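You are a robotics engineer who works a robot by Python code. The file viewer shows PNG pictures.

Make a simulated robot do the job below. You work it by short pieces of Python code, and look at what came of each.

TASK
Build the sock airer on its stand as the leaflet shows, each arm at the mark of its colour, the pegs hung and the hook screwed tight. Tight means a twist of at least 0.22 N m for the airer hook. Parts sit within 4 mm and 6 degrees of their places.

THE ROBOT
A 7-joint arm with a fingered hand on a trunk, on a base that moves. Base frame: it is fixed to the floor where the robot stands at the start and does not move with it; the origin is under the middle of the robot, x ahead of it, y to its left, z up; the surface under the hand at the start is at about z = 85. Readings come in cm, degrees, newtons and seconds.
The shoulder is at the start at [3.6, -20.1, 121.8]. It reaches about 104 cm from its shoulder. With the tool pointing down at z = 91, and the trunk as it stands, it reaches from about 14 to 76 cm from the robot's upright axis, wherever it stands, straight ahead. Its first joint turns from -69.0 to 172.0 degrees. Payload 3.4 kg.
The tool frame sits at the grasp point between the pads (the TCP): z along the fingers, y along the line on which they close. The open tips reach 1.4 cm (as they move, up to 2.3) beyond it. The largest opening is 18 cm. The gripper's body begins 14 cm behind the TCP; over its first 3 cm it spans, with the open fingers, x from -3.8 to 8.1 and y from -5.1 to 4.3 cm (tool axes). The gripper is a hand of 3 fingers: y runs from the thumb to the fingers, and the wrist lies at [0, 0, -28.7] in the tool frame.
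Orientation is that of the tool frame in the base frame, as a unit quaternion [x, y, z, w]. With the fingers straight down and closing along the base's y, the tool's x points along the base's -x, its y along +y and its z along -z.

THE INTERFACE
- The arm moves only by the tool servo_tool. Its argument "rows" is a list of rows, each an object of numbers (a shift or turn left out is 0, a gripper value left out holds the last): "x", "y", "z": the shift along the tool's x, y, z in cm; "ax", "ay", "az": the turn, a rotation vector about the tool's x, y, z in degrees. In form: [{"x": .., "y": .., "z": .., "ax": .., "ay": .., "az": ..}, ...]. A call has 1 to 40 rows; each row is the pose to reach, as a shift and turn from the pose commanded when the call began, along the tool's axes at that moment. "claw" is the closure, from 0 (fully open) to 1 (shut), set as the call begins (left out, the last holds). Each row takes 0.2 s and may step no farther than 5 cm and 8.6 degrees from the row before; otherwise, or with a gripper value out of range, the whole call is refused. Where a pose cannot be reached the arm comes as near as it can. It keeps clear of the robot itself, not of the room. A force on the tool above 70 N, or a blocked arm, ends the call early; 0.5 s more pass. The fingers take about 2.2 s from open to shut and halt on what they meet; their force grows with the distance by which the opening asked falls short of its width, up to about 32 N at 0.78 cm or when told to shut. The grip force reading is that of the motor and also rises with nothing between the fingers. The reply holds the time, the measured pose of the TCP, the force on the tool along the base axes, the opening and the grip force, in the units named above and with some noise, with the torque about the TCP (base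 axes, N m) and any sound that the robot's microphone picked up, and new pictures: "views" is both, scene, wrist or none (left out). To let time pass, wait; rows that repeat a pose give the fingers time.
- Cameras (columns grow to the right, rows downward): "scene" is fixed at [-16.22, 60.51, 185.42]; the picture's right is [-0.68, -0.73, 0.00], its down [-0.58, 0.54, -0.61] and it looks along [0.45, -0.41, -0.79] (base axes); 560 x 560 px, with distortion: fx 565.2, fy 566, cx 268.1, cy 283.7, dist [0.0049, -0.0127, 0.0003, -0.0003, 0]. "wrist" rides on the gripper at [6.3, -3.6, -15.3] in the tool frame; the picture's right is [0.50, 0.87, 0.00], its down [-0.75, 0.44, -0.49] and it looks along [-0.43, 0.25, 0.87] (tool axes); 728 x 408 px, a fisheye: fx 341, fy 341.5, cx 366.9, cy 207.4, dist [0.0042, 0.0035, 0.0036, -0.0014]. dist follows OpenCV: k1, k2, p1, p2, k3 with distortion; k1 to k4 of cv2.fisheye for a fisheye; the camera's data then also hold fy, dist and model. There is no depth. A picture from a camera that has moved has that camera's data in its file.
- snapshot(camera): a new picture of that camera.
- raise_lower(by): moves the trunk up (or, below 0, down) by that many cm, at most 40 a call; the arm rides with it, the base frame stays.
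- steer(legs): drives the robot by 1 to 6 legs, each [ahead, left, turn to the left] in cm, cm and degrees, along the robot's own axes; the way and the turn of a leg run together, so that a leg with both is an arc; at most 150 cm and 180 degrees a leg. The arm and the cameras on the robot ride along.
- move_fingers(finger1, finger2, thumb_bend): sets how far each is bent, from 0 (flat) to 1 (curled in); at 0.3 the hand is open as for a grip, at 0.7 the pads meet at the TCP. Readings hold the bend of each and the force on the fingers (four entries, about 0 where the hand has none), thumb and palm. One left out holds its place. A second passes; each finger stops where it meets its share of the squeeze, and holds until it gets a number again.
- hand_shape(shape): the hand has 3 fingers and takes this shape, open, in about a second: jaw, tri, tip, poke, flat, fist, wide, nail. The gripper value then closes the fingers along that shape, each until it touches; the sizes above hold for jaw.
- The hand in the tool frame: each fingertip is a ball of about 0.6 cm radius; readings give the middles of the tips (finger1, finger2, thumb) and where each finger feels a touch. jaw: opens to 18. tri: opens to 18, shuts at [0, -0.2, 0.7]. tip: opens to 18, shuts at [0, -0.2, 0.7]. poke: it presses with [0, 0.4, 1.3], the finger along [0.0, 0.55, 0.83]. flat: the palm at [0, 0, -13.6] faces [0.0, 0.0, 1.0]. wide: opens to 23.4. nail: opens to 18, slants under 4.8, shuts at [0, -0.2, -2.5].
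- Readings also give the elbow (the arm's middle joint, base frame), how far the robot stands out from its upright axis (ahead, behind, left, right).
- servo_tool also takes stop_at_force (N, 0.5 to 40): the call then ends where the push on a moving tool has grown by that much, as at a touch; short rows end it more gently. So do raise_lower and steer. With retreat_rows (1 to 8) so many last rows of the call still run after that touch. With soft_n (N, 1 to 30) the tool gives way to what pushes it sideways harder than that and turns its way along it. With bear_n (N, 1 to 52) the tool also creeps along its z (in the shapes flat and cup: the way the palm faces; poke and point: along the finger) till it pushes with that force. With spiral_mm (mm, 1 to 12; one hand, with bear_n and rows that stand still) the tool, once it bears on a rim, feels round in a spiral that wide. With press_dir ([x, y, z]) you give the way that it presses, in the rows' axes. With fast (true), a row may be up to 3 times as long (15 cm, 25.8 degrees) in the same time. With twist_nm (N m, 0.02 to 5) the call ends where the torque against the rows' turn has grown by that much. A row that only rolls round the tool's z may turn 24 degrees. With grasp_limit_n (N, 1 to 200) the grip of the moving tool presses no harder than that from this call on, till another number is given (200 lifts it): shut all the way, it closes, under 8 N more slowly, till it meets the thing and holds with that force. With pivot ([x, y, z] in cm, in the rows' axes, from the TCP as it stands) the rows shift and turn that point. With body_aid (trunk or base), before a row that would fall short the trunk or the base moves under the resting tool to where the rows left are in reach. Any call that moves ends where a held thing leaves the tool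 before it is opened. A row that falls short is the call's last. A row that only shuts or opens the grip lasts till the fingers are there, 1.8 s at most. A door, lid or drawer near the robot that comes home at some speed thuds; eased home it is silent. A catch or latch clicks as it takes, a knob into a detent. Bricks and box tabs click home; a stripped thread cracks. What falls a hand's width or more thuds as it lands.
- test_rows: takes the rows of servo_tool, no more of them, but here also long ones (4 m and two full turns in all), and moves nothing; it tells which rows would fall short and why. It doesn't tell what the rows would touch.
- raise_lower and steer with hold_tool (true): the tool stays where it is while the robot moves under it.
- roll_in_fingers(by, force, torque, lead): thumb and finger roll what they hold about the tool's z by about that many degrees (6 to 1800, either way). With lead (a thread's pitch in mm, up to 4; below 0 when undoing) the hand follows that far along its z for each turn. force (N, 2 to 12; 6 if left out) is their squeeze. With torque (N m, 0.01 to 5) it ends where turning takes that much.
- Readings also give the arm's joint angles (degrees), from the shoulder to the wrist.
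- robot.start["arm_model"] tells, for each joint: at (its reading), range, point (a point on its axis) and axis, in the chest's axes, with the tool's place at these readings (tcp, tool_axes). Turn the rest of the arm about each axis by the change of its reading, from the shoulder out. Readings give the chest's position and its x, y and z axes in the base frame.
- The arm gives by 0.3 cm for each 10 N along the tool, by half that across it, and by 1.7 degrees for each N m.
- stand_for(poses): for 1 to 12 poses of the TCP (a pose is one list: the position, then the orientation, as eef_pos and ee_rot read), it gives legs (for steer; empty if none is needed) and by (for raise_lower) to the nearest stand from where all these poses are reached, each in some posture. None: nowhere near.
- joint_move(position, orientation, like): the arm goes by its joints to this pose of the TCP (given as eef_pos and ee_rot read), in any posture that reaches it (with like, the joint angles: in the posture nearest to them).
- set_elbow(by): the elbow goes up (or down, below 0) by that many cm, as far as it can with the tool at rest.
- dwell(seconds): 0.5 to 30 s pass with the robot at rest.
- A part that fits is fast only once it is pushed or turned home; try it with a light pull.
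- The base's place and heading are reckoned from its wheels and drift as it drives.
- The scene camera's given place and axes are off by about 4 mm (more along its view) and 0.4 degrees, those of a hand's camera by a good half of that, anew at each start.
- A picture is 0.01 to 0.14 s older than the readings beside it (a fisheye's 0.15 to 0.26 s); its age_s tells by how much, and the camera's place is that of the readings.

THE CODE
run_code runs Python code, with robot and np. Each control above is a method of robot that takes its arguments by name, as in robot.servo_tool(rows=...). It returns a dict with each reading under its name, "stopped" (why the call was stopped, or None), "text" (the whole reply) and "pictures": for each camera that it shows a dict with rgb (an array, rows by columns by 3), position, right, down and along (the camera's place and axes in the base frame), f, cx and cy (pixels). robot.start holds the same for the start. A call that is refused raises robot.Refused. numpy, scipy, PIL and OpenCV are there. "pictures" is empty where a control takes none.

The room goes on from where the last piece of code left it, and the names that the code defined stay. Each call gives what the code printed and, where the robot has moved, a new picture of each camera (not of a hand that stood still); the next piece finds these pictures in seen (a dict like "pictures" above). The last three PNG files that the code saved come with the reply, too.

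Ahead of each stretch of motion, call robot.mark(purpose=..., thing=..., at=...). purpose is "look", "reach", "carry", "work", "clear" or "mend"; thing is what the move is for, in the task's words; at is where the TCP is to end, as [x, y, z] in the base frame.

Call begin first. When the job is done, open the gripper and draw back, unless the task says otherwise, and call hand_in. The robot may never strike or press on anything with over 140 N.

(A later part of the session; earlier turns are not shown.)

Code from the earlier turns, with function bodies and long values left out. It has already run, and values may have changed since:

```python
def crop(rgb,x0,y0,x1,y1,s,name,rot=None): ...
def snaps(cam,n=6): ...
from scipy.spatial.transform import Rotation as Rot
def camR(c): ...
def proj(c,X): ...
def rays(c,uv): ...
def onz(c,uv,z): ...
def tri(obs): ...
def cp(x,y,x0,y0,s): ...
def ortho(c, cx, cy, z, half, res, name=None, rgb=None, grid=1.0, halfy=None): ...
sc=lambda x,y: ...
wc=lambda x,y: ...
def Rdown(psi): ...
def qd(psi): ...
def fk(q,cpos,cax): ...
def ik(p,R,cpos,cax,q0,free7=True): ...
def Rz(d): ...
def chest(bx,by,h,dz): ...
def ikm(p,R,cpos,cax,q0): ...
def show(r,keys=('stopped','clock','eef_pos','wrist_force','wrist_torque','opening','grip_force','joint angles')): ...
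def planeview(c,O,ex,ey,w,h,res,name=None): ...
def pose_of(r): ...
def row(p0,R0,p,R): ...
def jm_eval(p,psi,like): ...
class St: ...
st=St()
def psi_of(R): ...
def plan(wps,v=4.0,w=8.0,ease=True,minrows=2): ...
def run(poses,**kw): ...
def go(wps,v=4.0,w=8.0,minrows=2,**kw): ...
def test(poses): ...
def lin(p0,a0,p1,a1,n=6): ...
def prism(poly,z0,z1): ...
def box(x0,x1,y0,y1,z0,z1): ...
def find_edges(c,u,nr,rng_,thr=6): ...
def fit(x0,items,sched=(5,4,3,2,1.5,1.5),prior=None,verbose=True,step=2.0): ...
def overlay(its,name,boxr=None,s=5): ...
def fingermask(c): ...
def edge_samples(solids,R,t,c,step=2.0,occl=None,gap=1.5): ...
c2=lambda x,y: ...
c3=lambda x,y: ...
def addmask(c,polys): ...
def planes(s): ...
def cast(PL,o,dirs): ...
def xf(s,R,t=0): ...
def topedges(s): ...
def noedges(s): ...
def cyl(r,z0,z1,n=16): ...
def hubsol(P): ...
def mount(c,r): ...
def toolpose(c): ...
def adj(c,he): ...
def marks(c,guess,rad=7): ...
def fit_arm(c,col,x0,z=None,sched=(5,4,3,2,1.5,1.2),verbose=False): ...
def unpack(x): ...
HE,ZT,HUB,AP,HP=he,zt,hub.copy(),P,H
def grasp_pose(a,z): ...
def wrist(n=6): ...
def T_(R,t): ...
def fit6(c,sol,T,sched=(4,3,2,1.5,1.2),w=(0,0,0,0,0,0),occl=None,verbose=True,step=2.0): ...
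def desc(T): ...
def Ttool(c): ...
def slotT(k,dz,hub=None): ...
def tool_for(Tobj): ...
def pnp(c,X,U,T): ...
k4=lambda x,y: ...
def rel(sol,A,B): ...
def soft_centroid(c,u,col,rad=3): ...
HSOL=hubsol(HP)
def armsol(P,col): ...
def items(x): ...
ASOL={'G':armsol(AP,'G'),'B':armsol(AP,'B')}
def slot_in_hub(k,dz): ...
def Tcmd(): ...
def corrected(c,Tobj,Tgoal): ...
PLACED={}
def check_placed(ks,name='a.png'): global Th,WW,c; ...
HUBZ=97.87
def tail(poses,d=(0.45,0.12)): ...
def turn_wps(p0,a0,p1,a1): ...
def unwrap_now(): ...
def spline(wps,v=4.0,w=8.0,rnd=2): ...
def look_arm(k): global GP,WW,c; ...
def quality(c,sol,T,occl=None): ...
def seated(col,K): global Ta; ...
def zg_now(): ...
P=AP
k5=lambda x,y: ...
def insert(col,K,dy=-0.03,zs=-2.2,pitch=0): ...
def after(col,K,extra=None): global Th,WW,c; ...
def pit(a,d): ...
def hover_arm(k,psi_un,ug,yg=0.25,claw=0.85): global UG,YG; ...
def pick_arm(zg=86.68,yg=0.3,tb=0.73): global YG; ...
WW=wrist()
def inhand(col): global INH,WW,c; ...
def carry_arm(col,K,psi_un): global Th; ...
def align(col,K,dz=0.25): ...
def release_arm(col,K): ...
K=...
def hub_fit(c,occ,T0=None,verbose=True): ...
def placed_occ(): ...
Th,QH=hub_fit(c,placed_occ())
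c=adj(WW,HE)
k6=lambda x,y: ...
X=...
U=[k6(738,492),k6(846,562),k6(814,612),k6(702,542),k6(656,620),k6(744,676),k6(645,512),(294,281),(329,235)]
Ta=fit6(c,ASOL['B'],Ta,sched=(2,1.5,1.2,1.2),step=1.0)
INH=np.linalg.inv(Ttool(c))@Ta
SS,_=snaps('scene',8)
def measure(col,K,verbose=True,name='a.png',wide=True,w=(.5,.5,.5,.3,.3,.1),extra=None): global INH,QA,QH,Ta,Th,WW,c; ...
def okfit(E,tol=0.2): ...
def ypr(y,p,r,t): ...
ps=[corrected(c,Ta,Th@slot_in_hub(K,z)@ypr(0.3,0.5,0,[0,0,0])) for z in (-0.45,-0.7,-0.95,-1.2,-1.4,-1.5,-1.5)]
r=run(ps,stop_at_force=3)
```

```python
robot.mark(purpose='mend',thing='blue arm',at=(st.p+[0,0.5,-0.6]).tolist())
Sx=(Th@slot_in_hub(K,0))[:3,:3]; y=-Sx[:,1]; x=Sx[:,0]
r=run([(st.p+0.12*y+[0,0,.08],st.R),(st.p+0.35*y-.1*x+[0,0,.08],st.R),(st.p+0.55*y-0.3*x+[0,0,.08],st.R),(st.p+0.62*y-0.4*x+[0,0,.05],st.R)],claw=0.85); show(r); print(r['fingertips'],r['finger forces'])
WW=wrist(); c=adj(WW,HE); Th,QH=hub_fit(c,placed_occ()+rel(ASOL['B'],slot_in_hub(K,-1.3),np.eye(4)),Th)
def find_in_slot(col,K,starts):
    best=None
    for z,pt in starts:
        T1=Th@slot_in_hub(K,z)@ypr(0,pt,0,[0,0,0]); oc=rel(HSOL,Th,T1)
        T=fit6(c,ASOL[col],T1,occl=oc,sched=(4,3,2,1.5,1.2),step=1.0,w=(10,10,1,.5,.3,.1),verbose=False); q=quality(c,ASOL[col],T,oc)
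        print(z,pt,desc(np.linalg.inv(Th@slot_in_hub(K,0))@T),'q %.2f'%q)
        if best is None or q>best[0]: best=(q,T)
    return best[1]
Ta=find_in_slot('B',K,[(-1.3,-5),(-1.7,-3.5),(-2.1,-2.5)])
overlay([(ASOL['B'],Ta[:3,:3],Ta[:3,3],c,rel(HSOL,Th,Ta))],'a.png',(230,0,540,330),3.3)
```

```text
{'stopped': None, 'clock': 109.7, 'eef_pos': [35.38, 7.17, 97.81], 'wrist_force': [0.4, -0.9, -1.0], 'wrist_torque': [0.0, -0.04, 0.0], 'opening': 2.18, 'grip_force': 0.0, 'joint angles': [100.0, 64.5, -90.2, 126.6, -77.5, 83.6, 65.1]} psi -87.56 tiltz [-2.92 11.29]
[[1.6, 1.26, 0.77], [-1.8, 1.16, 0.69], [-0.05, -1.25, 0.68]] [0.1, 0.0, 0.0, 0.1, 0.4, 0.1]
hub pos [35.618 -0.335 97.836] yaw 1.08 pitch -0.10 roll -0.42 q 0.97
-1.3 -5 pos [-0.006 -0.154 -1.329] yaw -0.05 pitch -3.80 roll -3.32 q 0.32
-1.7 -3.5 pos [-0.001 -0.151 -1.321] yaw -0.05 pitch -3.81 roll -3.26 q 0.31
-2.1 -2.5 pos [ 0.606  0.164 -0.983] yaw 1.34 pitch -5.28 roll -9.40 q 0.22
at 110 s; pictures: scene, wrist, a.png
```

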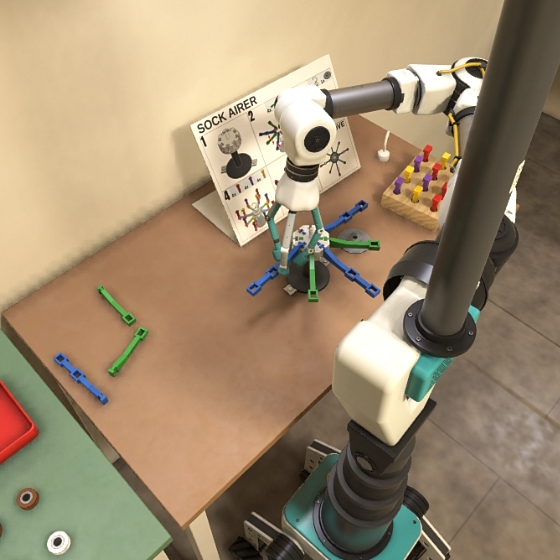

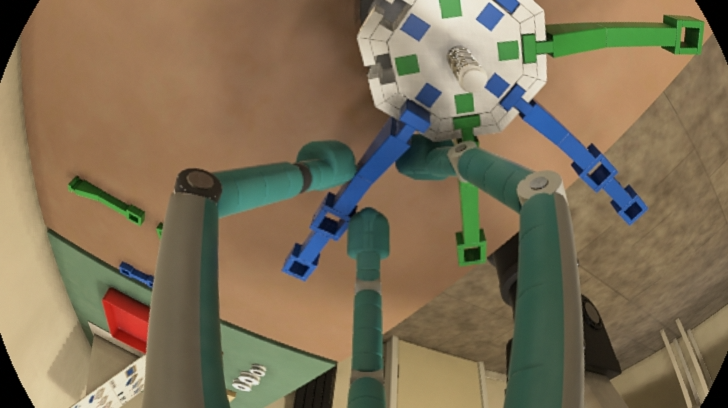

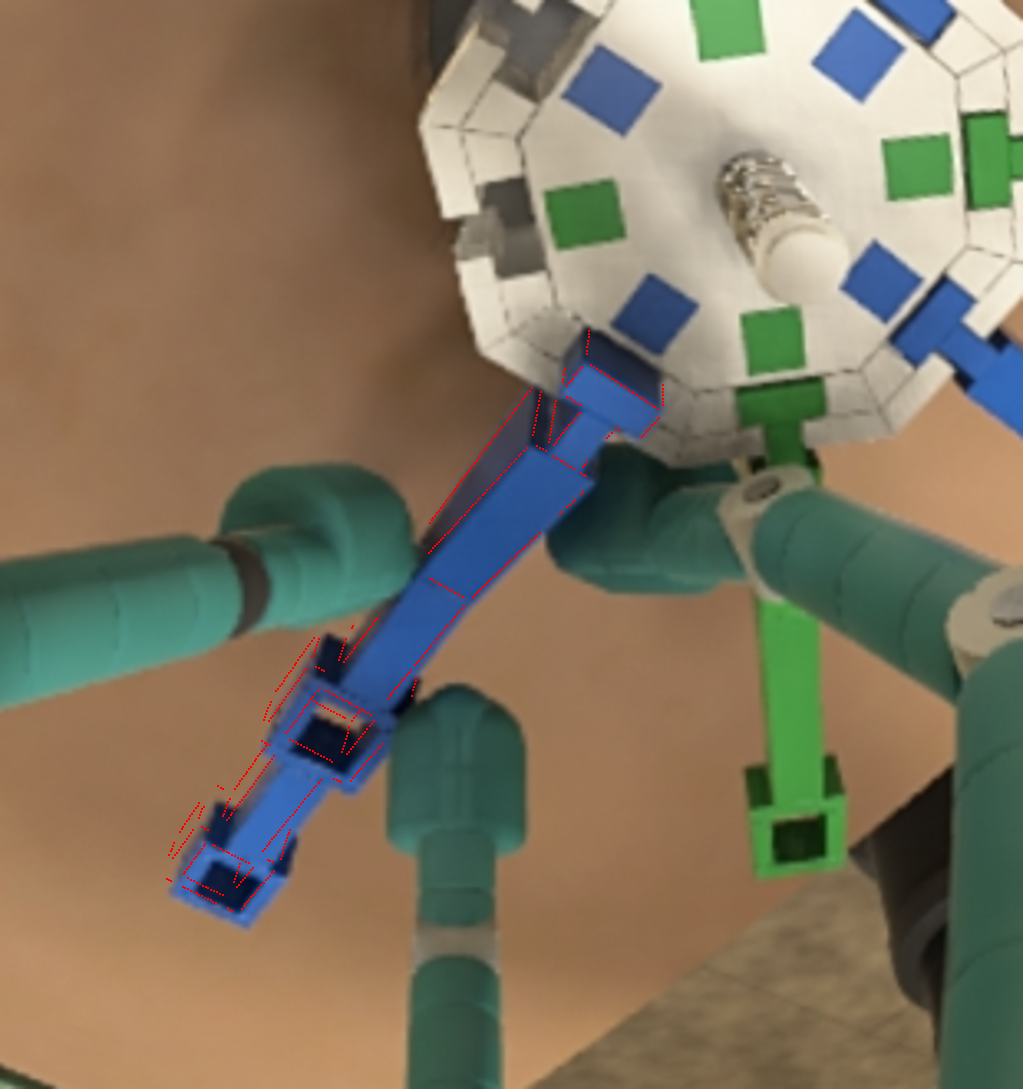

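```python
Tarm=Th@slot_in_hub(K,-1.32)@ypr(0,-5,0,[0,0,0])
Tn=Tarm@np.linalg.inv(ypr(0,0,180,[4.95,-0.12,1.45]))
D=np.linalg.inv(Ttool(c))@Tn; T=Tcmd()@D; print(desc(T))
ps=plan([(T[:3,3],T[:3,:3])],v=0.5,w=5)+[(T[:3,3],T[:3,:3])]
r=run(ps,stop_at_force=4); show(r); print(r['fingertips'],r['finger forces'])
WW=wrist(); c=adj(WW,HE); Th,QH=hub_fit(c,placed_occ()+rel(ASOL['B'],slot_in_hub(K,-1.3),np.eye(4)),Th)
def find_in_slot(col,K,starts):
    best=None
    for z,pt,yw in starts:
        T1=Th@slot_in_hub(K,z)@ypr(yw,pt,0,[0,0,0]); oc=rel(HSOL,Th,T1)
        T=fit6(c,ASOL[col],T1,occl=oc,sched=(4,3,2,1.5,1.2),step=1.0,w=(10,10,1,.5,.3,.1),verbose=False); q=quality(c,ASOL[col],T,oc)
        print(z,pt,desc(np.linalg.inv(Th@slot_in_hub(K,0))@T),'q %.2f'%q)
        if best is None or q>best[0]: best=(q,T)
    return best[1]
Ta=find_in_slot('B',K,[(-1.3,-5,0),(-1.3,-5,2),(-1.7,-3.5,0),(-2.1,-2.5,0)]); print('in hand',desc(np.linalg.inv(Ttool(c))@Ta))
overlay([(ASOL['B'],Ta[:3,:3],Ta[:3,3],c,rel(HSOL,Th,Ta))],'a.png',(230,0,540,330),3.3)
```

```text
pos [35.43   7.333 97.397] yaw -88.79 pitch -5.34 roll -179.84
{'stopped': None, 'clock': 111.2, 'eef_pos': [35.28, 7.52, 97.49], 'wrist_force': [0.0, 0.1, -0.3], 'wrist_torque': [0.01, -0.08, -0.01], 'opening': 1.99, 'grip_force': 0.0, 'joint angles': [105.0, 49.2, -94.3, 126.0, -82.5, 94.8, 81.2]} psi -88.96 tiltz [ 0.29 -5.58]
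[[1.59, 1.18, 0.72], [-1.57, 1.1, 0.71], [-0.01, -1.18, 0.7]] [0.0, 0.2, 0.1, 0.0, 0.7, 0.1]
hub pos [35.751 -0.347 97.896] yaw 0.98 pitch -0.12 roll -0.45 q 1.00
-1.3 -5 pos [ 0.092  0.03  -0.872] yaw 1.82 pitch -5.60 roll -1.16 q 0.62
-1.3 -5 pos [-0.007 -0.038 -1.293] yaw 1.44 pitch -2.86 roll -0.90 q 0.79
-1.7 -3.5 pos [-0.021 -0.183 -1.862] yaw -0.15 pitch -2.39 roll -0.75 q 0.29
-2.1 -2.5 pos [-0.009  0.029 -1.73 ] yaw 0.59 pitch -2.90 roll -4.37 q 0.26
in hand pos [ 4.917 -0.071  1.468] yaw -1.32 pitch -2.32 roll 178.94
at 114 s; pictures: scene, wrist, a.png
```

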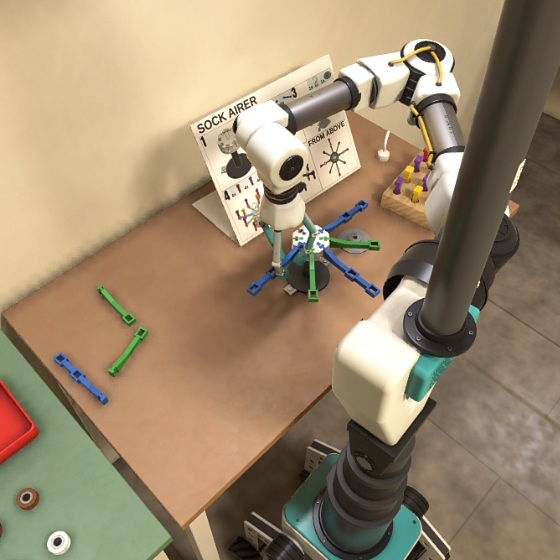

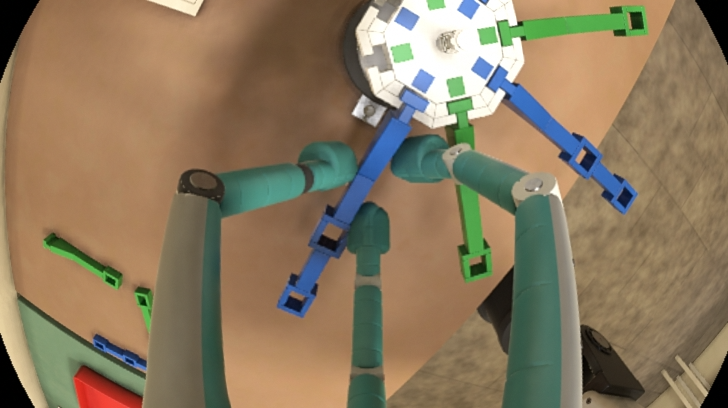

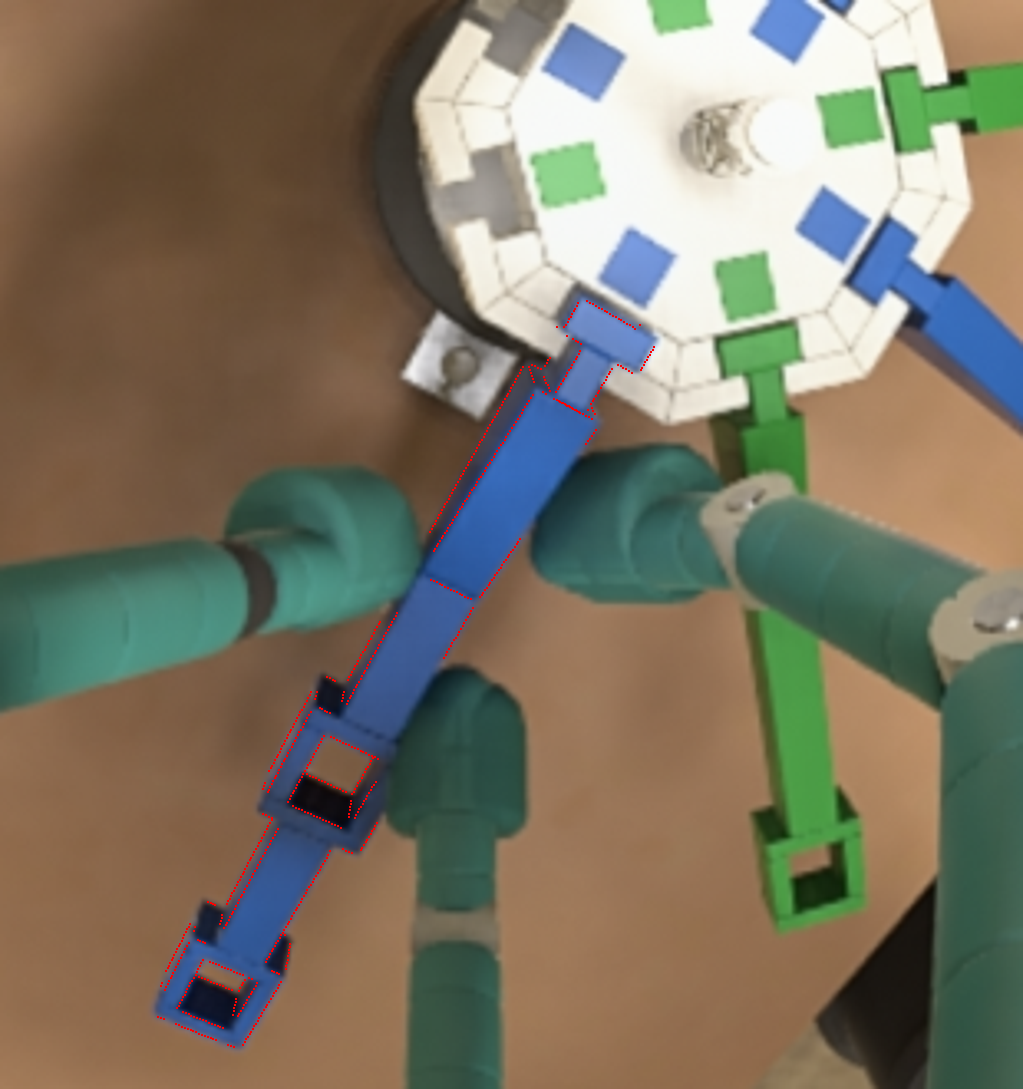

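```python
r=run([(st.p-0.2*st.R[:,1],st.R),(st.p-0.35*st.R[:,1],st.R)])
r=robot.move_fingers(thumb_bend=0.73); st.r=r; print({a:r.get(a) for a in ('bend','fingertips','touch','finger forces','wrist_force')})
WW=wrist(); c=adj(WW,HE); Th,QH=hub_fit(c,placed_occ()+rel(ASOL['B'],slot_in_hub(K,-1.3),np.eye(4)),Th)
Ta=find_in_slot('B',K,[(-1.3,-3,0),(-1.3,-3,2),(-1.3,-3,-2)]); INH=np.linalg.inv(Ttool(c))@Ta; print('in hand',desc(INH))
overlay([(ASOL['B'],Ta[:3,:3],Ta[:3,3],c,rel(HSOL,Th,Ta))],'a.png',(230,0,540,330),3.3)
```

```text
{'bend': [0.64, 0.64, 0.69], 'fingertips': [[1.6, 1.29, 0.76], [-1.49, 1.33, 0.66], [-0.06, -0.63, 0.76]], 'touch': [[1.6, 0.76, 0.85], [-2.09, 1.06, 0.37], [-0.05, -0.17, 0.57]], 'finger forces': [0.5, 2.3, 0.0, 0.0, 5.4, 0.0], 'wrist_force': [3.2, 0.0, 0.6]}
hub pos [35.669 -0.241 97.805] yaw 1.06 pitch -0.12 roll -0.41 q 0.99
-1.3 -3 pos [ 0.025 -0.044 -1.166] yaw 0.63 pitch -4.67 roll -0.00 q 0.84
-1.3 -3 pos [ 0.024 -0.043 -1.166] yaw 0.63 pitch -4.67 roll 0.01 q 0.84
-1.3 -3 pos [ 0.022 -0.078 -1.168] yaw -0.75 pitch -4.66 roll -0.02 q 0.40
in hand pos [4.981 0.381 1.352] yaw -0.51 pitch -0.44 roll 179.75
at 117 s; pictures: scene, wrist, a.png
```

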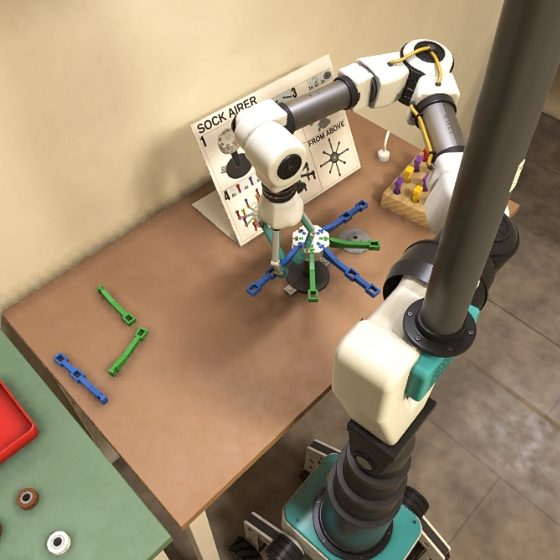

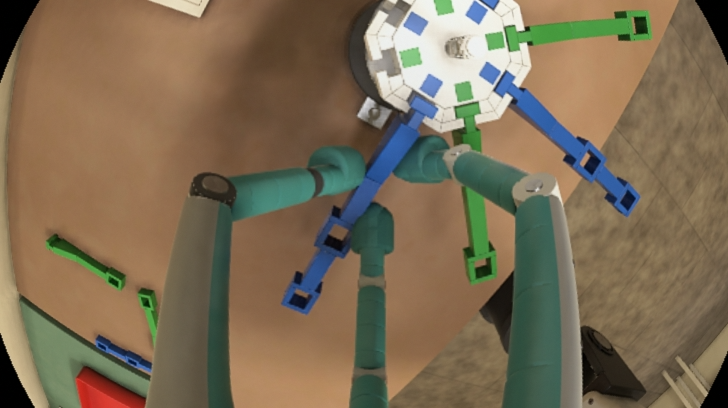

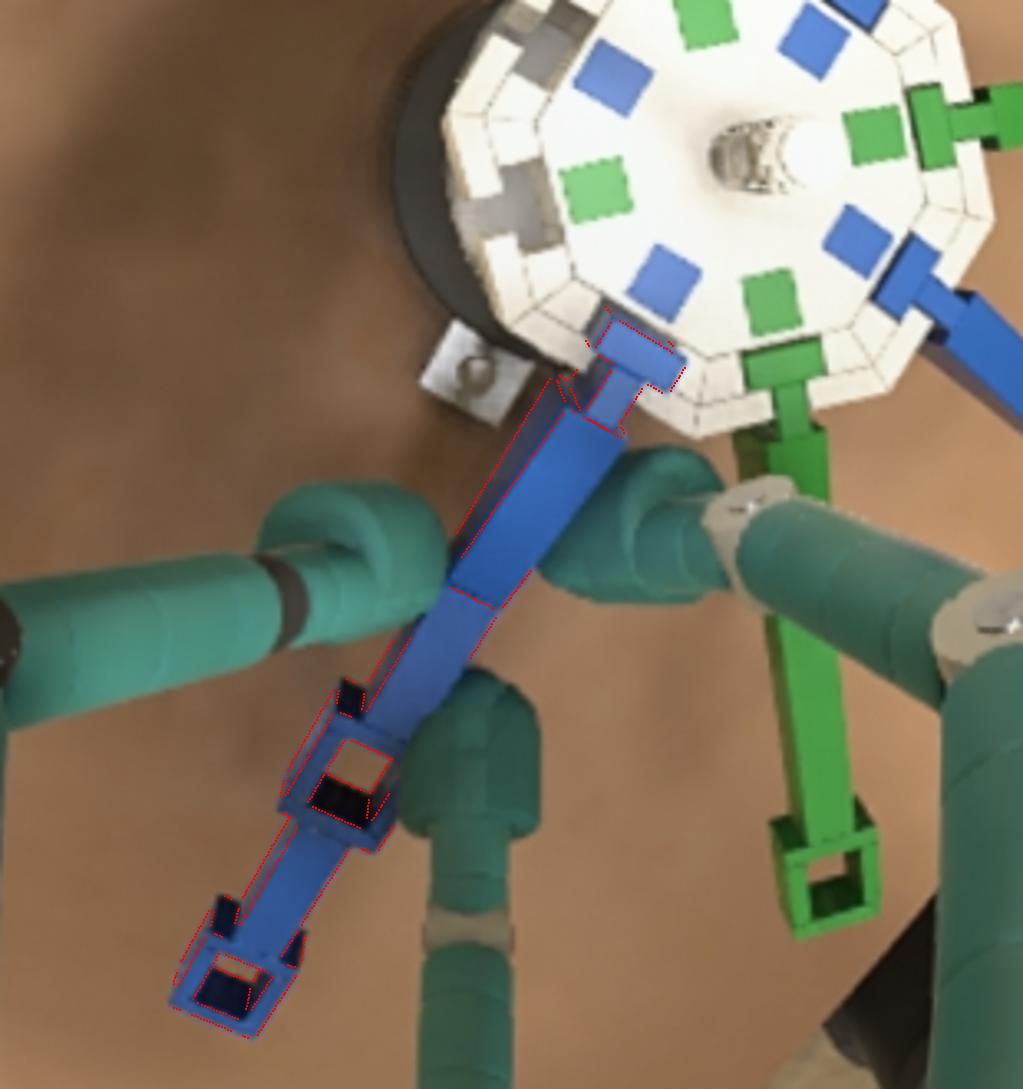

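```python
robot.mark(purpose='carry',thing='blue arm',at=(st.p-[0,0,0.6]).tolist())
ps=[corrected(c,Ta,Th@slot_in_hub(K,z)@ypr(0,pt,0,[0,dy,0])) for z,pt,dy in ((-1.17,-2.5,0.05),(-1.17,0,0.1),(-1.3,0.8,0.1),(-1.6,0.8,0.1),(-1.9,0.5,0.1),(-2.15,0.3,0.1),(-2.25,0.3,0.1),(-2.25,0.3,0.1))]
r=run(ps,stop_at_force=6); show(r); print(r['fingertips'],r['finger forces'])
def after(col,K,extra=None):
    global WW,c,Th
    WW=wrist()
    if extra: addmask(WW,extra)
    c=adj(WW,HE); Th,q=hub_fit(c,placed_occ()+rel(ASOL[col],slot_in_hub(K,-2.12),np.eye(4)),Th,verbose=False)
    E=seated(col,K); overlay([(ASOL[col],Ta[:3,:3],Ta[:3,3],c,rel(HSOL,Th,Ta))],'a.png',(270,20,500,200),5); return E
E=after('B',K)
```

```text
{'stopped': None, 'clock': 118.9, 'eef_pos': [36.08, 7.32, 97.12], 'wrist_force': [2.7, 0.8, 5.2], 'wrist_torque': [0.05, -0.01, 0.06], 'opening': 1.02, 'grip_force': 5.0, 'joint angles': [103.0, 54.3, -92.8, 126.4, -82.9, 90.9, 77.5]} psi -89.68 tiltz [ 0.32 -0.16]
[[1.65, 1.38, 0.84], [-1.49, 1.42, 0.72], [-0.06, -0.5, 0.69]] [1.0, 3.6, 0.1, 0.0, 5.9, 0.0]
n 690 med|e| 0.20 inl 0.90
seated? pos [ 0.007 -0.062 -1.407] yaw -0.12 pitch -4.70 roll 0.15 q 0.84
at 119 s; pictures: scene, wrist, a.png
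```

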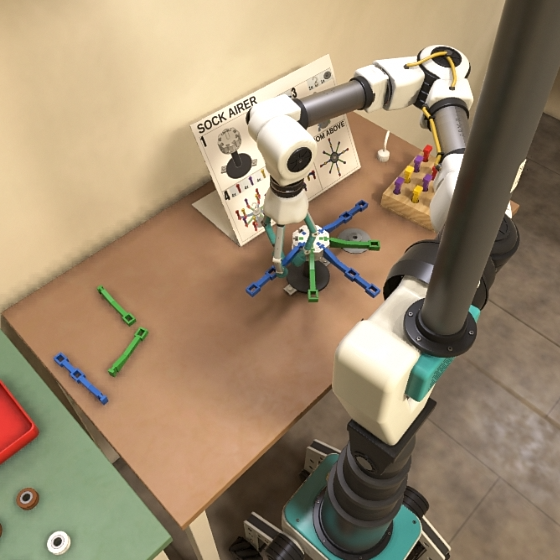

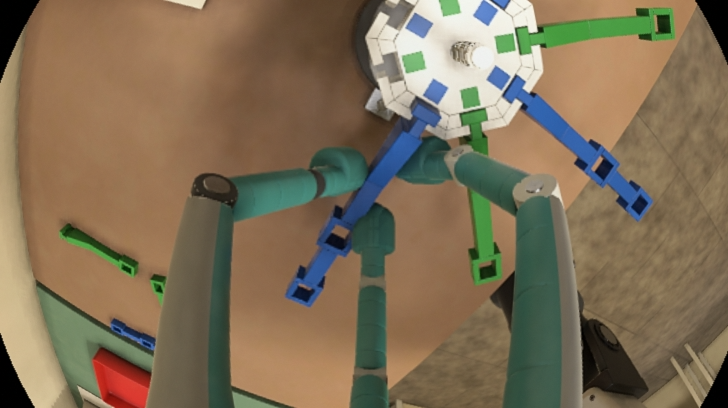

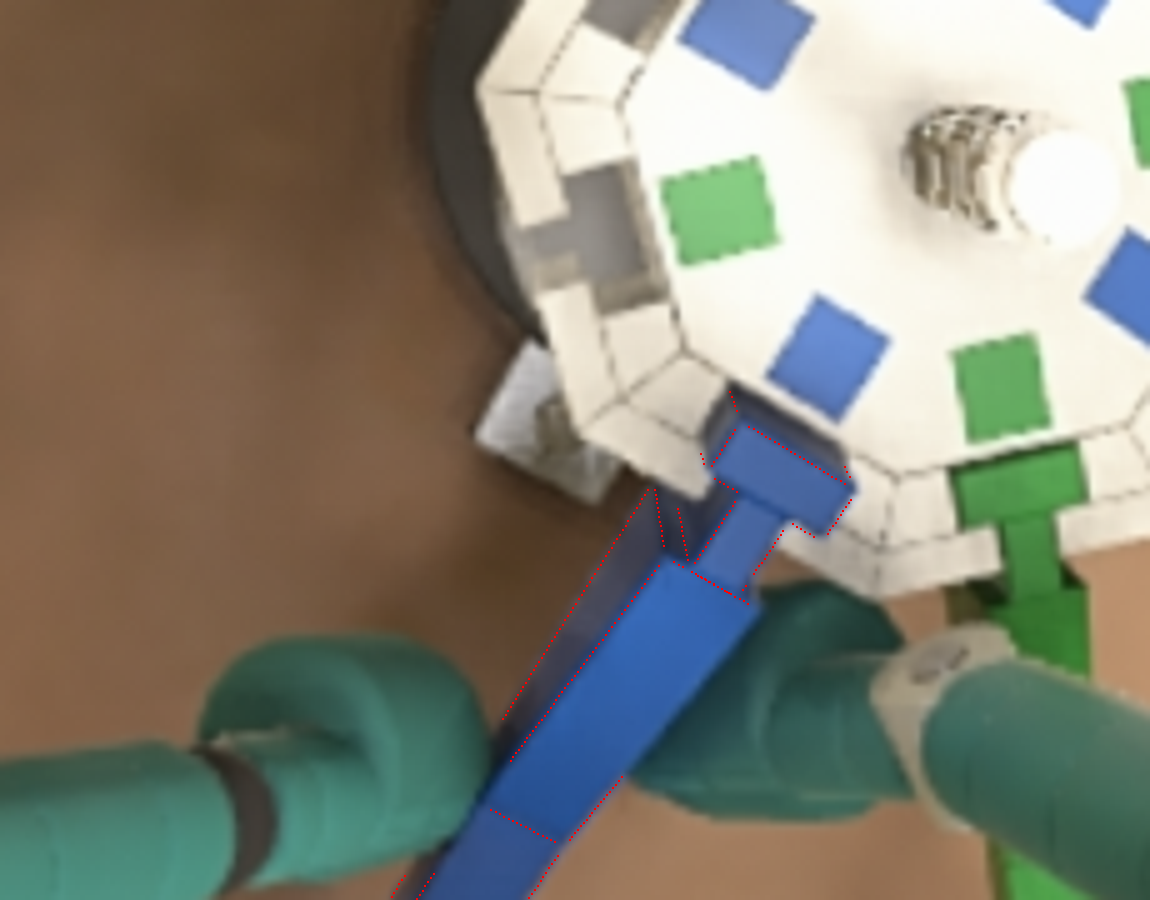

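```python
robot.mark(purpose='mend',thing='blue arm',at=(st.p+[0,0,2.5]).tolist())
r=run([(st.p+[0,0,0.25]+0.15*st.R[:,1],st.R)])
r=robot.move_fingers(thumb_bend=0.62); st.r=r; print({a:r.get(a) for a in ('bend','fingertips','finger forces','wrist_force')})
f1=np.array([1.6,1.14,0.75])
def toolT_for(Tw):   # commanded pose for a tool pose given in the last picture's frame
    T=Tc0@np.linalg.inv(Ttool(c))@Tw; return T[:3,3],T[:3,:3]
Tc0=T_(st.R,st.p-[0,0,0.25]-0.15*st.R[:,1])
S_=Th@slot_in_hub(K,0)
def press_pose(h): return toolT_for(S_@ypr(0,0,180,[-0.6-f1[0],f1[1],h+1.3]))
pA,RA=press_pose(1.3); print(pA,st.p)
r=run([(st.p+0.4*st.R[:,1]+[0,0,.3],st.R),(st.p+0.45*st.R[:,1]+[0,0,2.0],RA),(np.r_[(st.p[:2]*2+pA[:2])/3,pA[2]+.2],RA),(pA+[0,0,.2],RA),(pA,RA),(pA,RA)],stop_at_force=5); show(r); print(r['fingertips'],r['finger forces'])
WW=wrist(); crop(WW['rgb'],270,20,520,260,4,'a.png')
SS,_=snaps('scene',8); crop(SS['rgb'],235,205,345,310,10,'c.png')
```

```text
{'bend': [0.64, 0.64, 0.62], 'fingertips': [[1.6, 1.25, 0.78], [-1.61, 1.17, 0.7], [0.0, -2.26, 0.76]], 'finger forces': [0.1, 0.9, 0.1, 0.0, 0.1, 0.1], 'wrist_force': [-1.0, -0.1, -0.1]}
[ 36.701   4.547 100.046] [35.83   7.262 97.   ]
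{'stopped': None, 'clock': 123.5, 'eef_pos': [36.45, 4.71, 100.12], 'wrist_force': [0.1, 0.7, 0.1], 'wrist_torque': [0.02, -0.01, 0.03], 'opening': 2.57, 'grip_force': 0.0, 'joint angles': [105.2, 58.1, -90.3, 125.2, -79.8, 95.1, 71.9]} psi -88.70 tiltz [ 0.09 -0.57]
[[1.6, 1.25, 0.78], [-1.55, 0.98, 0.67], [0.03, -2.53, 0.82]] [0.0, 0.1, 0.0, 0.0, 0.0, 0.0]
at 123 s; pictures: scene, wrist, a.png, c.png
```

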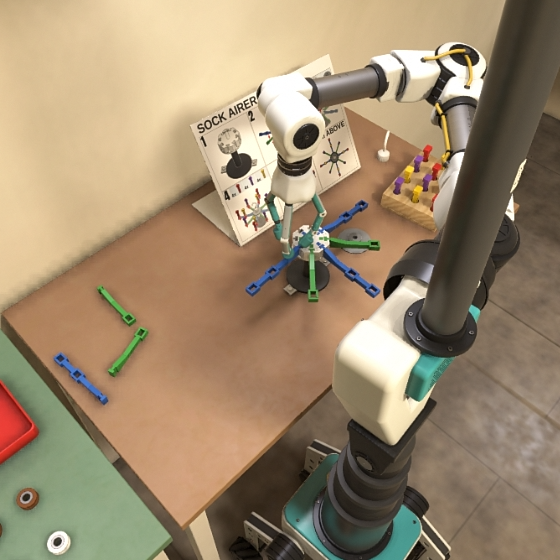

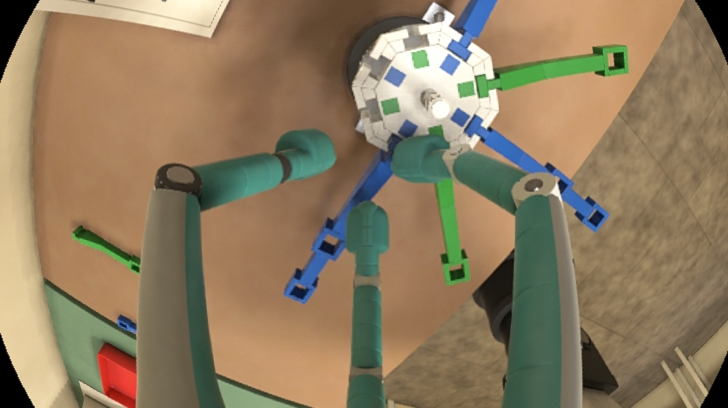

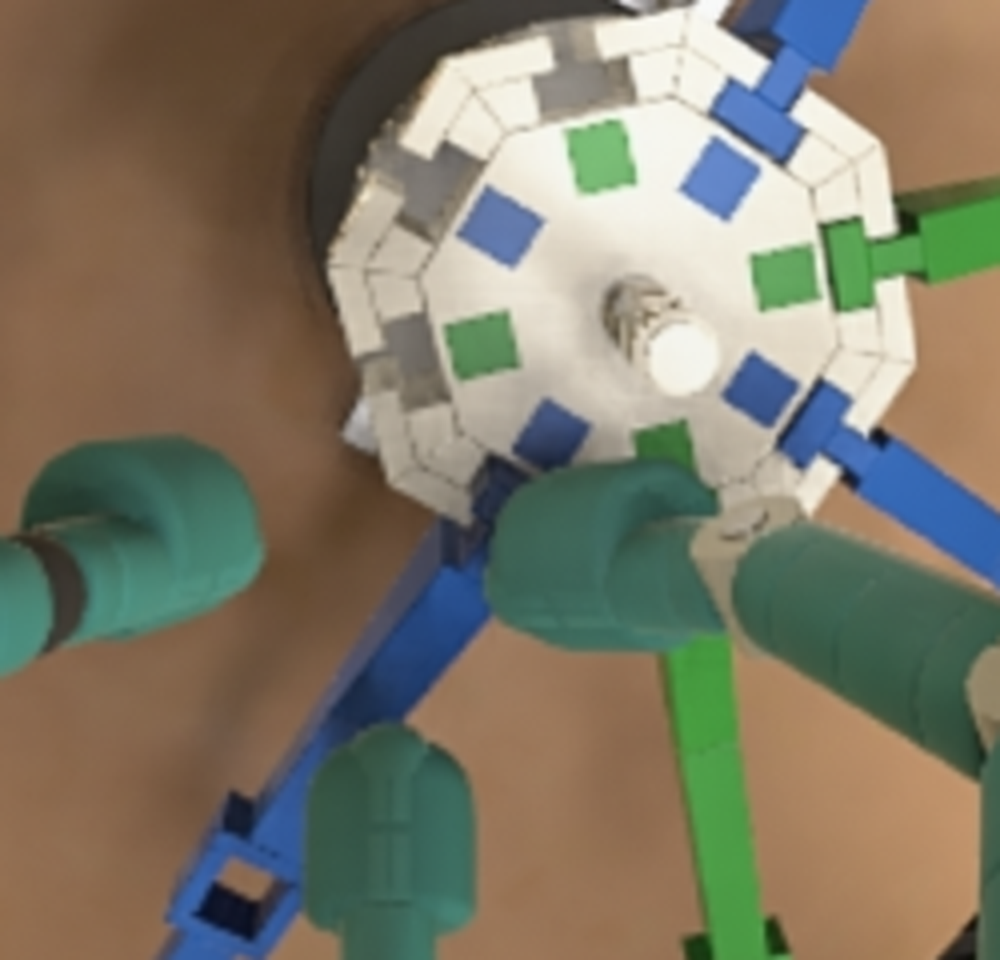

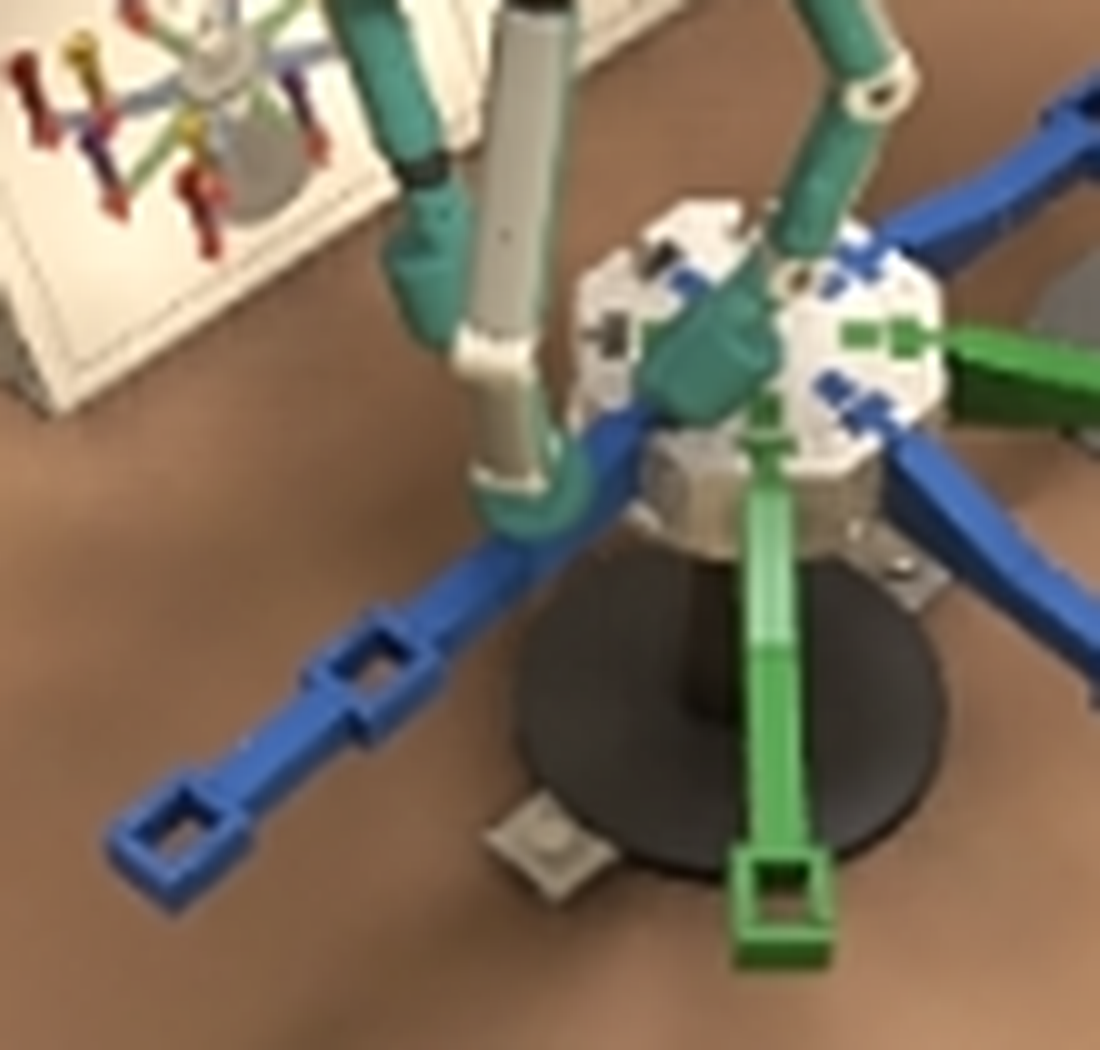

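```python
robot.mark(purpose='work',thing='blue arm',at=(st.p-[0,0,1.1]).tolist())
p0=st.p.copy()
r=run([(p0-[0,0,d],st.R) for d in (.3,.6,.85,1.05,1.2,1.35,1.5)],stop_at_force=6); show(r); print(r['fingertips'],r['finger forces'],r.get('touch'))
PLACED[K]=('B',slot_in_hub(K,-2.12)@ypr(0,-2.5,0,[0,0,0]))
robot.mark(purpose='clear',thing='blue arm',at=(st.p+[0,2,4.5]).tolist())
R=Rdown(psi_of(st.R)); r=run([(st.p+[0,0,.8],R),(st.p+[0,1,3],R),(st.p+[0,2,4.4],R),(st.p+[0,2,4.6],R)]); show(r)
def check_placed(ks,name='a.png'):
    global Th,c,WW
    WW=wrist(); c=adj(WW,HE); occ=placed_occ()
    Th,q=hub_fit(c,occ,T_(Rz(1),np.r_[Th[:2,3],HUBZ+0.2])); its=[(HSOL,Th[:3,:3],Th[:3,3],c,occ)]
    for k in ks:
        cl,Tk=PLACED[k]; oc=rel(HSOL,np.eye(4),Tk)
        T=fit6(c,ASOL[cl],Th@Tk,occl=oc,step=1.0,w=(20,20,1,.5,.3,.1),verbose=False); print(k,desc(np.linalg.inv(Th@slot_in_hub(k,0))@T),'q %.2f'%quality(c,ASOL[cl],T,oc)); its.append((ASOL[cl],T[:3,:3],T[:3,3],c,oc))
    overlay(its,name)
check_placed([2,3,4,5])
```

```text
STOPPED stopped in row 7: the force on the tool changed by as much as was asked; the commanded pose now lies on the row's line, as far along as the tool got
{'stopped': "stopped in row 7: the force on the tool changed by as much as was asked; the commanded pose now lies on the row's line, as far along as the tool got", 'clock': 125.5, 'eef_pos': [36.45, 4.63, 99.22], 'wrist_force': [-0.2, -0.6, 0.8], 'wrist_torque': [-0.05, 0.0, -0.02], 'opening': 2.56, 'grip_force': 1.3, 'joint angles': [106.6, 58.1, -92.7, 125.4, -80.0, 93.8, 71.9]} psi -88.70 tiltz [ 0.01 -0.81]
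[[1.56, 1.31, 0.63], [-1.55, 0.98, 0.67], [0.03, -2.53, 0.82]] [1.4, 0.0, 0.0, 0.0, 0.0, 0.0] [[1.58, 1.37, 1.34], None, None]
{'stopped': None, 'clock': 126.7, 'eef_pos': [36.62, 6.66, 103.73], 'wrist_force': [0.3, 0.5, -0.4], 'wrist_torque': [-0.01, 0.01, -0.02], 'opening': 2.54, 'grip_force': 0.1, 'joint angles': [109.7, 54.5, -89.3, 122.9, -74.7, 96.7, 73.8]} psi -88.70 tiltz [ 0. -0.]
hub pos [35.739 -0.406 98.113] yaw 1.02 pitch -0.01 roll -0.35 q 1.00
2 pos [-0.048 -0.03  -2.342] yaw -0.23 pitch -1.89 roll 0.77 q 0.86
3 pos [-0.167 -0.083 -2.565] yaw -0.13 pitch -1.53 roll 0.56 q 0.85
4 pos [-0.171  0.009 -2.477] yaw -0.01 pitch -1.58 roll 1.58 q 0.94
5 pos [-0.255  0.119 -2.791] yaw 0.16 pitch -0.76 roll -0.16 q 0.88
at 127 s; pictures: scene, wrist, a.png
```

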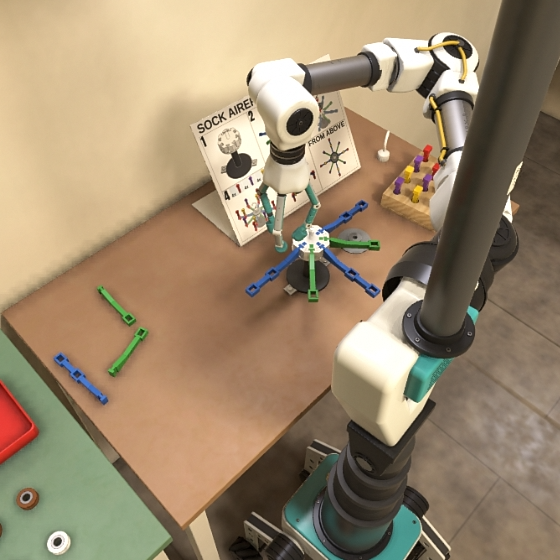

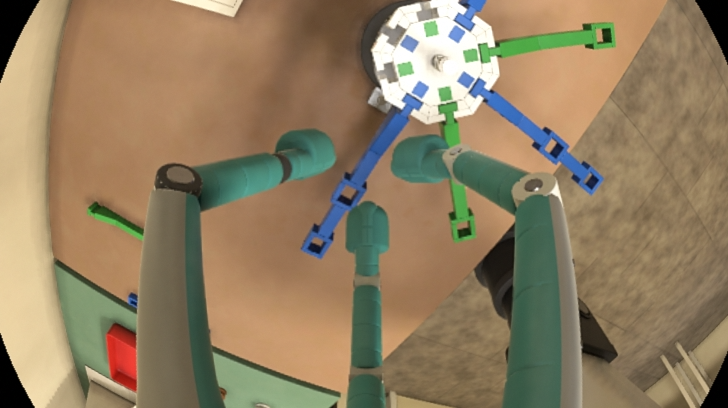

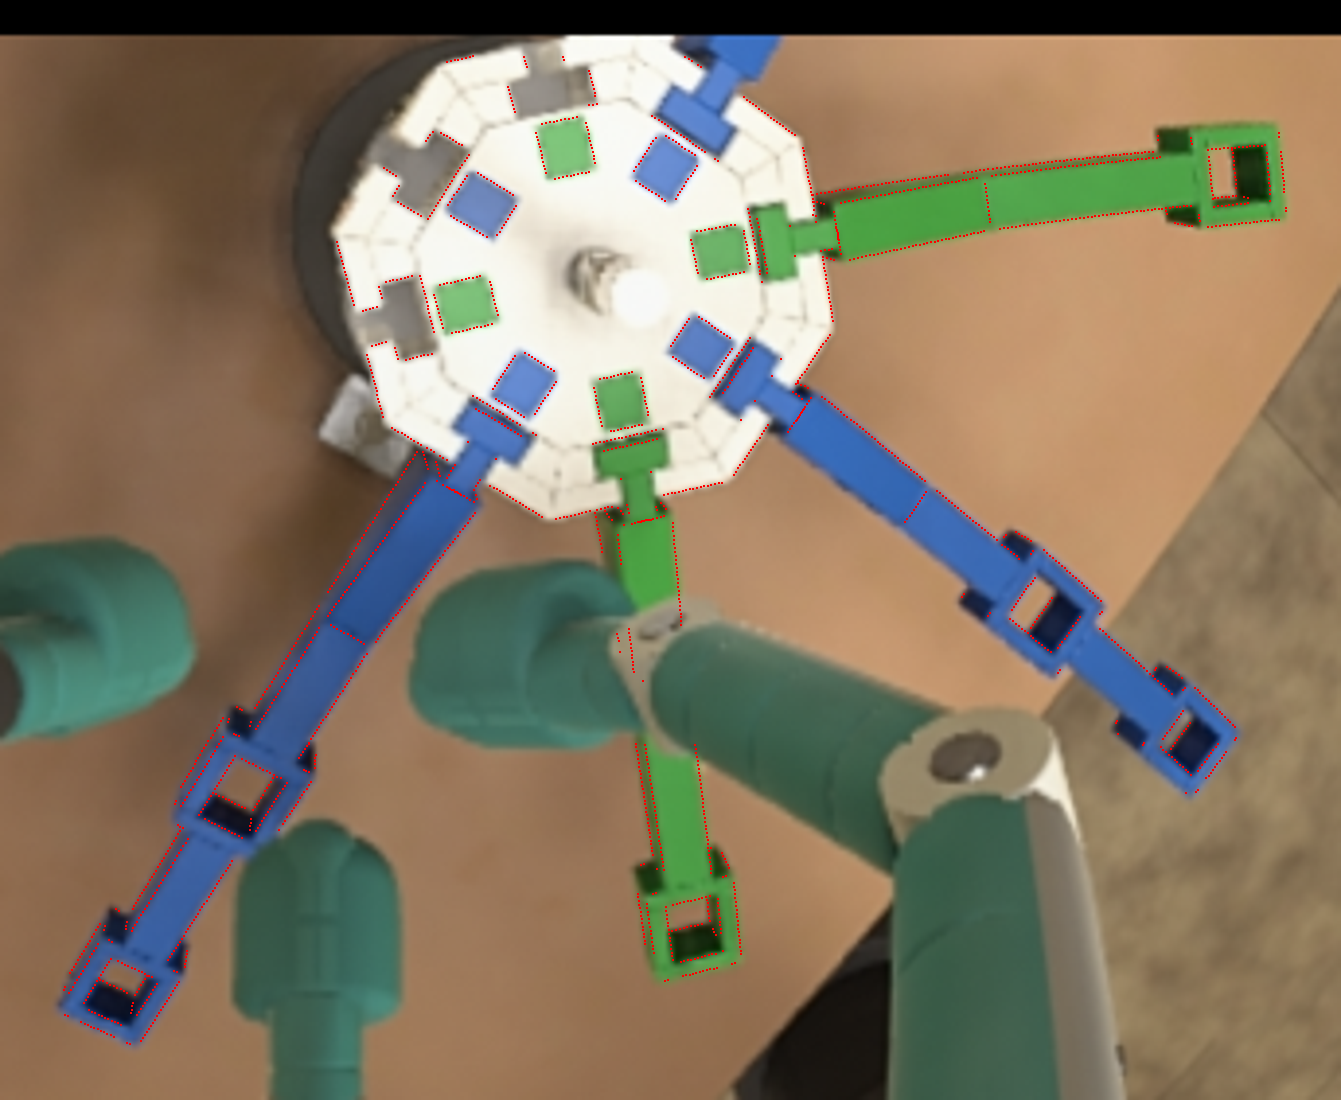

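```python
hover_arm('G1',360,5.0)
```

```text
every row is in reach
{'stopped': None, 'clock': 130.3, 'eef_pos': [59.13, 35.88, 91.19], 'wrist_force': [0.0, -0.3, 0.5], 'wrist_torque': [0.01, 0.02, 0.05], 'opening': 2.63, 'grip_force': 0.0, 'joint angles': [94.7, 2.7, -92.9, 53.7, -87.6, 88.5, -33.4]} psi 0.11 tiltz [-0.11 -0.23]
[0.64, 0.64, 0.64] [[1.74, 1.01, 0.71], [-1.72, 0.98, 0.67], [0.02, -1.84, 0.75]]
G1 was [63.939 36.11   0.55 ] now [64.096 36.325  0.63  85.054] quality 0.89
at 130 s; pictures: scene, wrist, a.png
```

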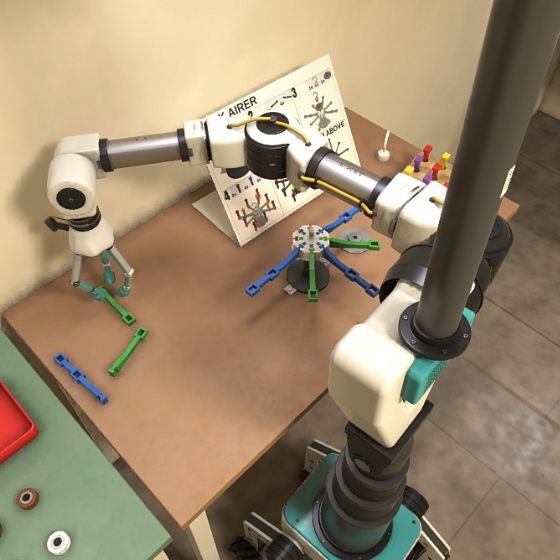

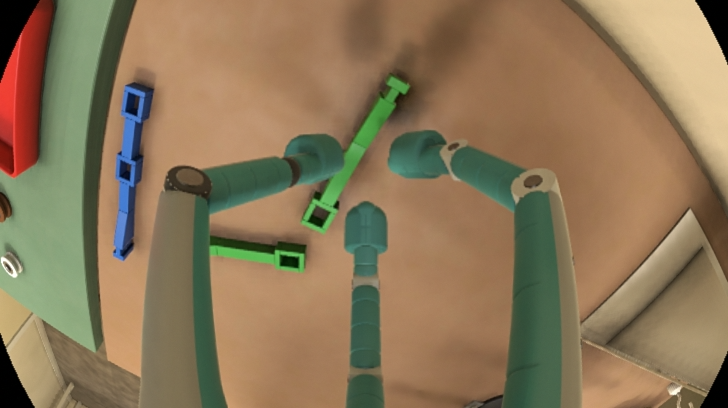

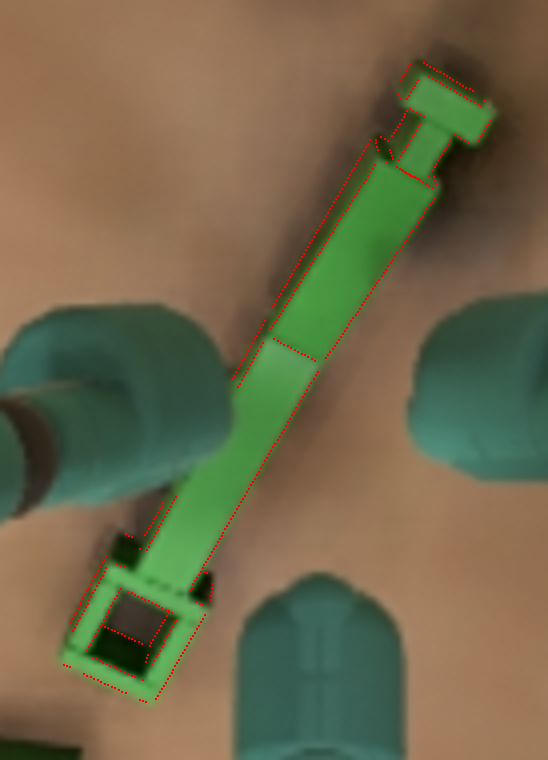

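```python
HUB0=np.array([35.87,-0.42,HUBZ])
def hub_pred(psi):
    R=Rdown(psi); t=np.radians(0.45)*(R@np.array([0.75,0.65,0]))
    return T_(Rot.from_rotvec(t).as_matrix()@Rz(1.02),HUB0+R@np.array([-0.13,0.15,0]))
for a in (-88,-43,48,93): print(a,desc(hub_pred(a)))
def hub_pred(psi): return T_(Rz(1.02),HUB0+Rdown(psi)@np.array([-0.13,0.15,0]))
def carry_arm(col,K,psi_un):
    global Th
    Th=hub_pred(psi_un)
    T=Th@slot_in_hub(K,0.6)@np.linalg.inv(INH); p,R=T[:3,3],T[:3,:3]
    robot.mark(purpose='carry',thing=('green' if col=='G' else 'blue')+' arm',at=(p-[0,0,2.75]).tolist())
    a0=unwrap_now(); a1=psi_of(R)+360*np.round((psi_un-psi_of(R))/360)
    up=st.p+[0,0,4.0]; top=p+[0,0,3.4]; mid=up+(top-up)*0.5; mid[2]=103.3; am=a0+(a1-a0)*0.6
    ps=spline([(up,st.R)]+turn_wps(up,a0,mid,am)+turn_wps(mid,am,top,a1)+[(p+[0,0,0.7],R)],v=3.6,rnd=1)+[(p+[0,0,.25],R),(p+[0,0,.05],R),(p,R)]
    t=test(ps); print(t)
    if 'every' not in t: return
    r=run(ps); show(r); print(r['fingertips'],r['finger forces']); return True
UG=5.05
if pick_arm(zg_now(),yg=0.3,tb=0.74):
    q=inhand('G'); K=1
    if q>0.75 and carry_arm('G',K,226): E=measure('G',K)
```

```text
-88 pos [35.716 -0.295 97.87 ] yaw 1.02 pitch -0.34 roll -0.29
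-43 pos [35.673 -0.441 97.87 ] yaw 1.02 pitch -0.44 roll 0.04
48 pos [35.894 -0.617 97.87 ] yaw 1.02 pitch 0.05 roll 0.44
93 pos [36.027 -0.542 97.87 ] yaw 1.02 pitch 0.35 roll 0.28
{'stopped': None, 'clock': 132.9, 'eef_pos': [59.24, 35.99, 86.48], 'wrist_force': [-0.8, 0.0, 0.4], 'wrist_torque': [-0.01, -0.02, 0.03], 'opening': 2.63, 'grip_force': 0.1, 'joint angles': [91.3, 2.1, -94.3, 52.4, -89.3, 85.1, -34.4]} psi 0.57 tiltz [-0.23 -0.  ]
[0.0, 0.0, 0.0, 0.0, 0.1, 0.1]
{'opening': 1.08, 'bend': [0.63, 0.63, 0.69], 'fingertips': [[1.73, 1.34, 0.77], [-1.66, 1.31, 0.81], [0.01, -0.7, 0.7]], 'touch': [[1.71, 0.88, 0.7], [-1.68, 0.8, 0.82], [0.01, -0.18, 0.64]], 'finger forces': [2.2, 2.0, 0.1, 0.0, 4.3, 0.0], 'wrist_force': [0.6, -0.6, 0.2], 'grip_force': 4.4}
in hand pos [4.819 0.445 1.214] yaw 0.08 pitch 2.83 roll -179.66 q 0.74
at 134 s; pictures: scene, wrist
```

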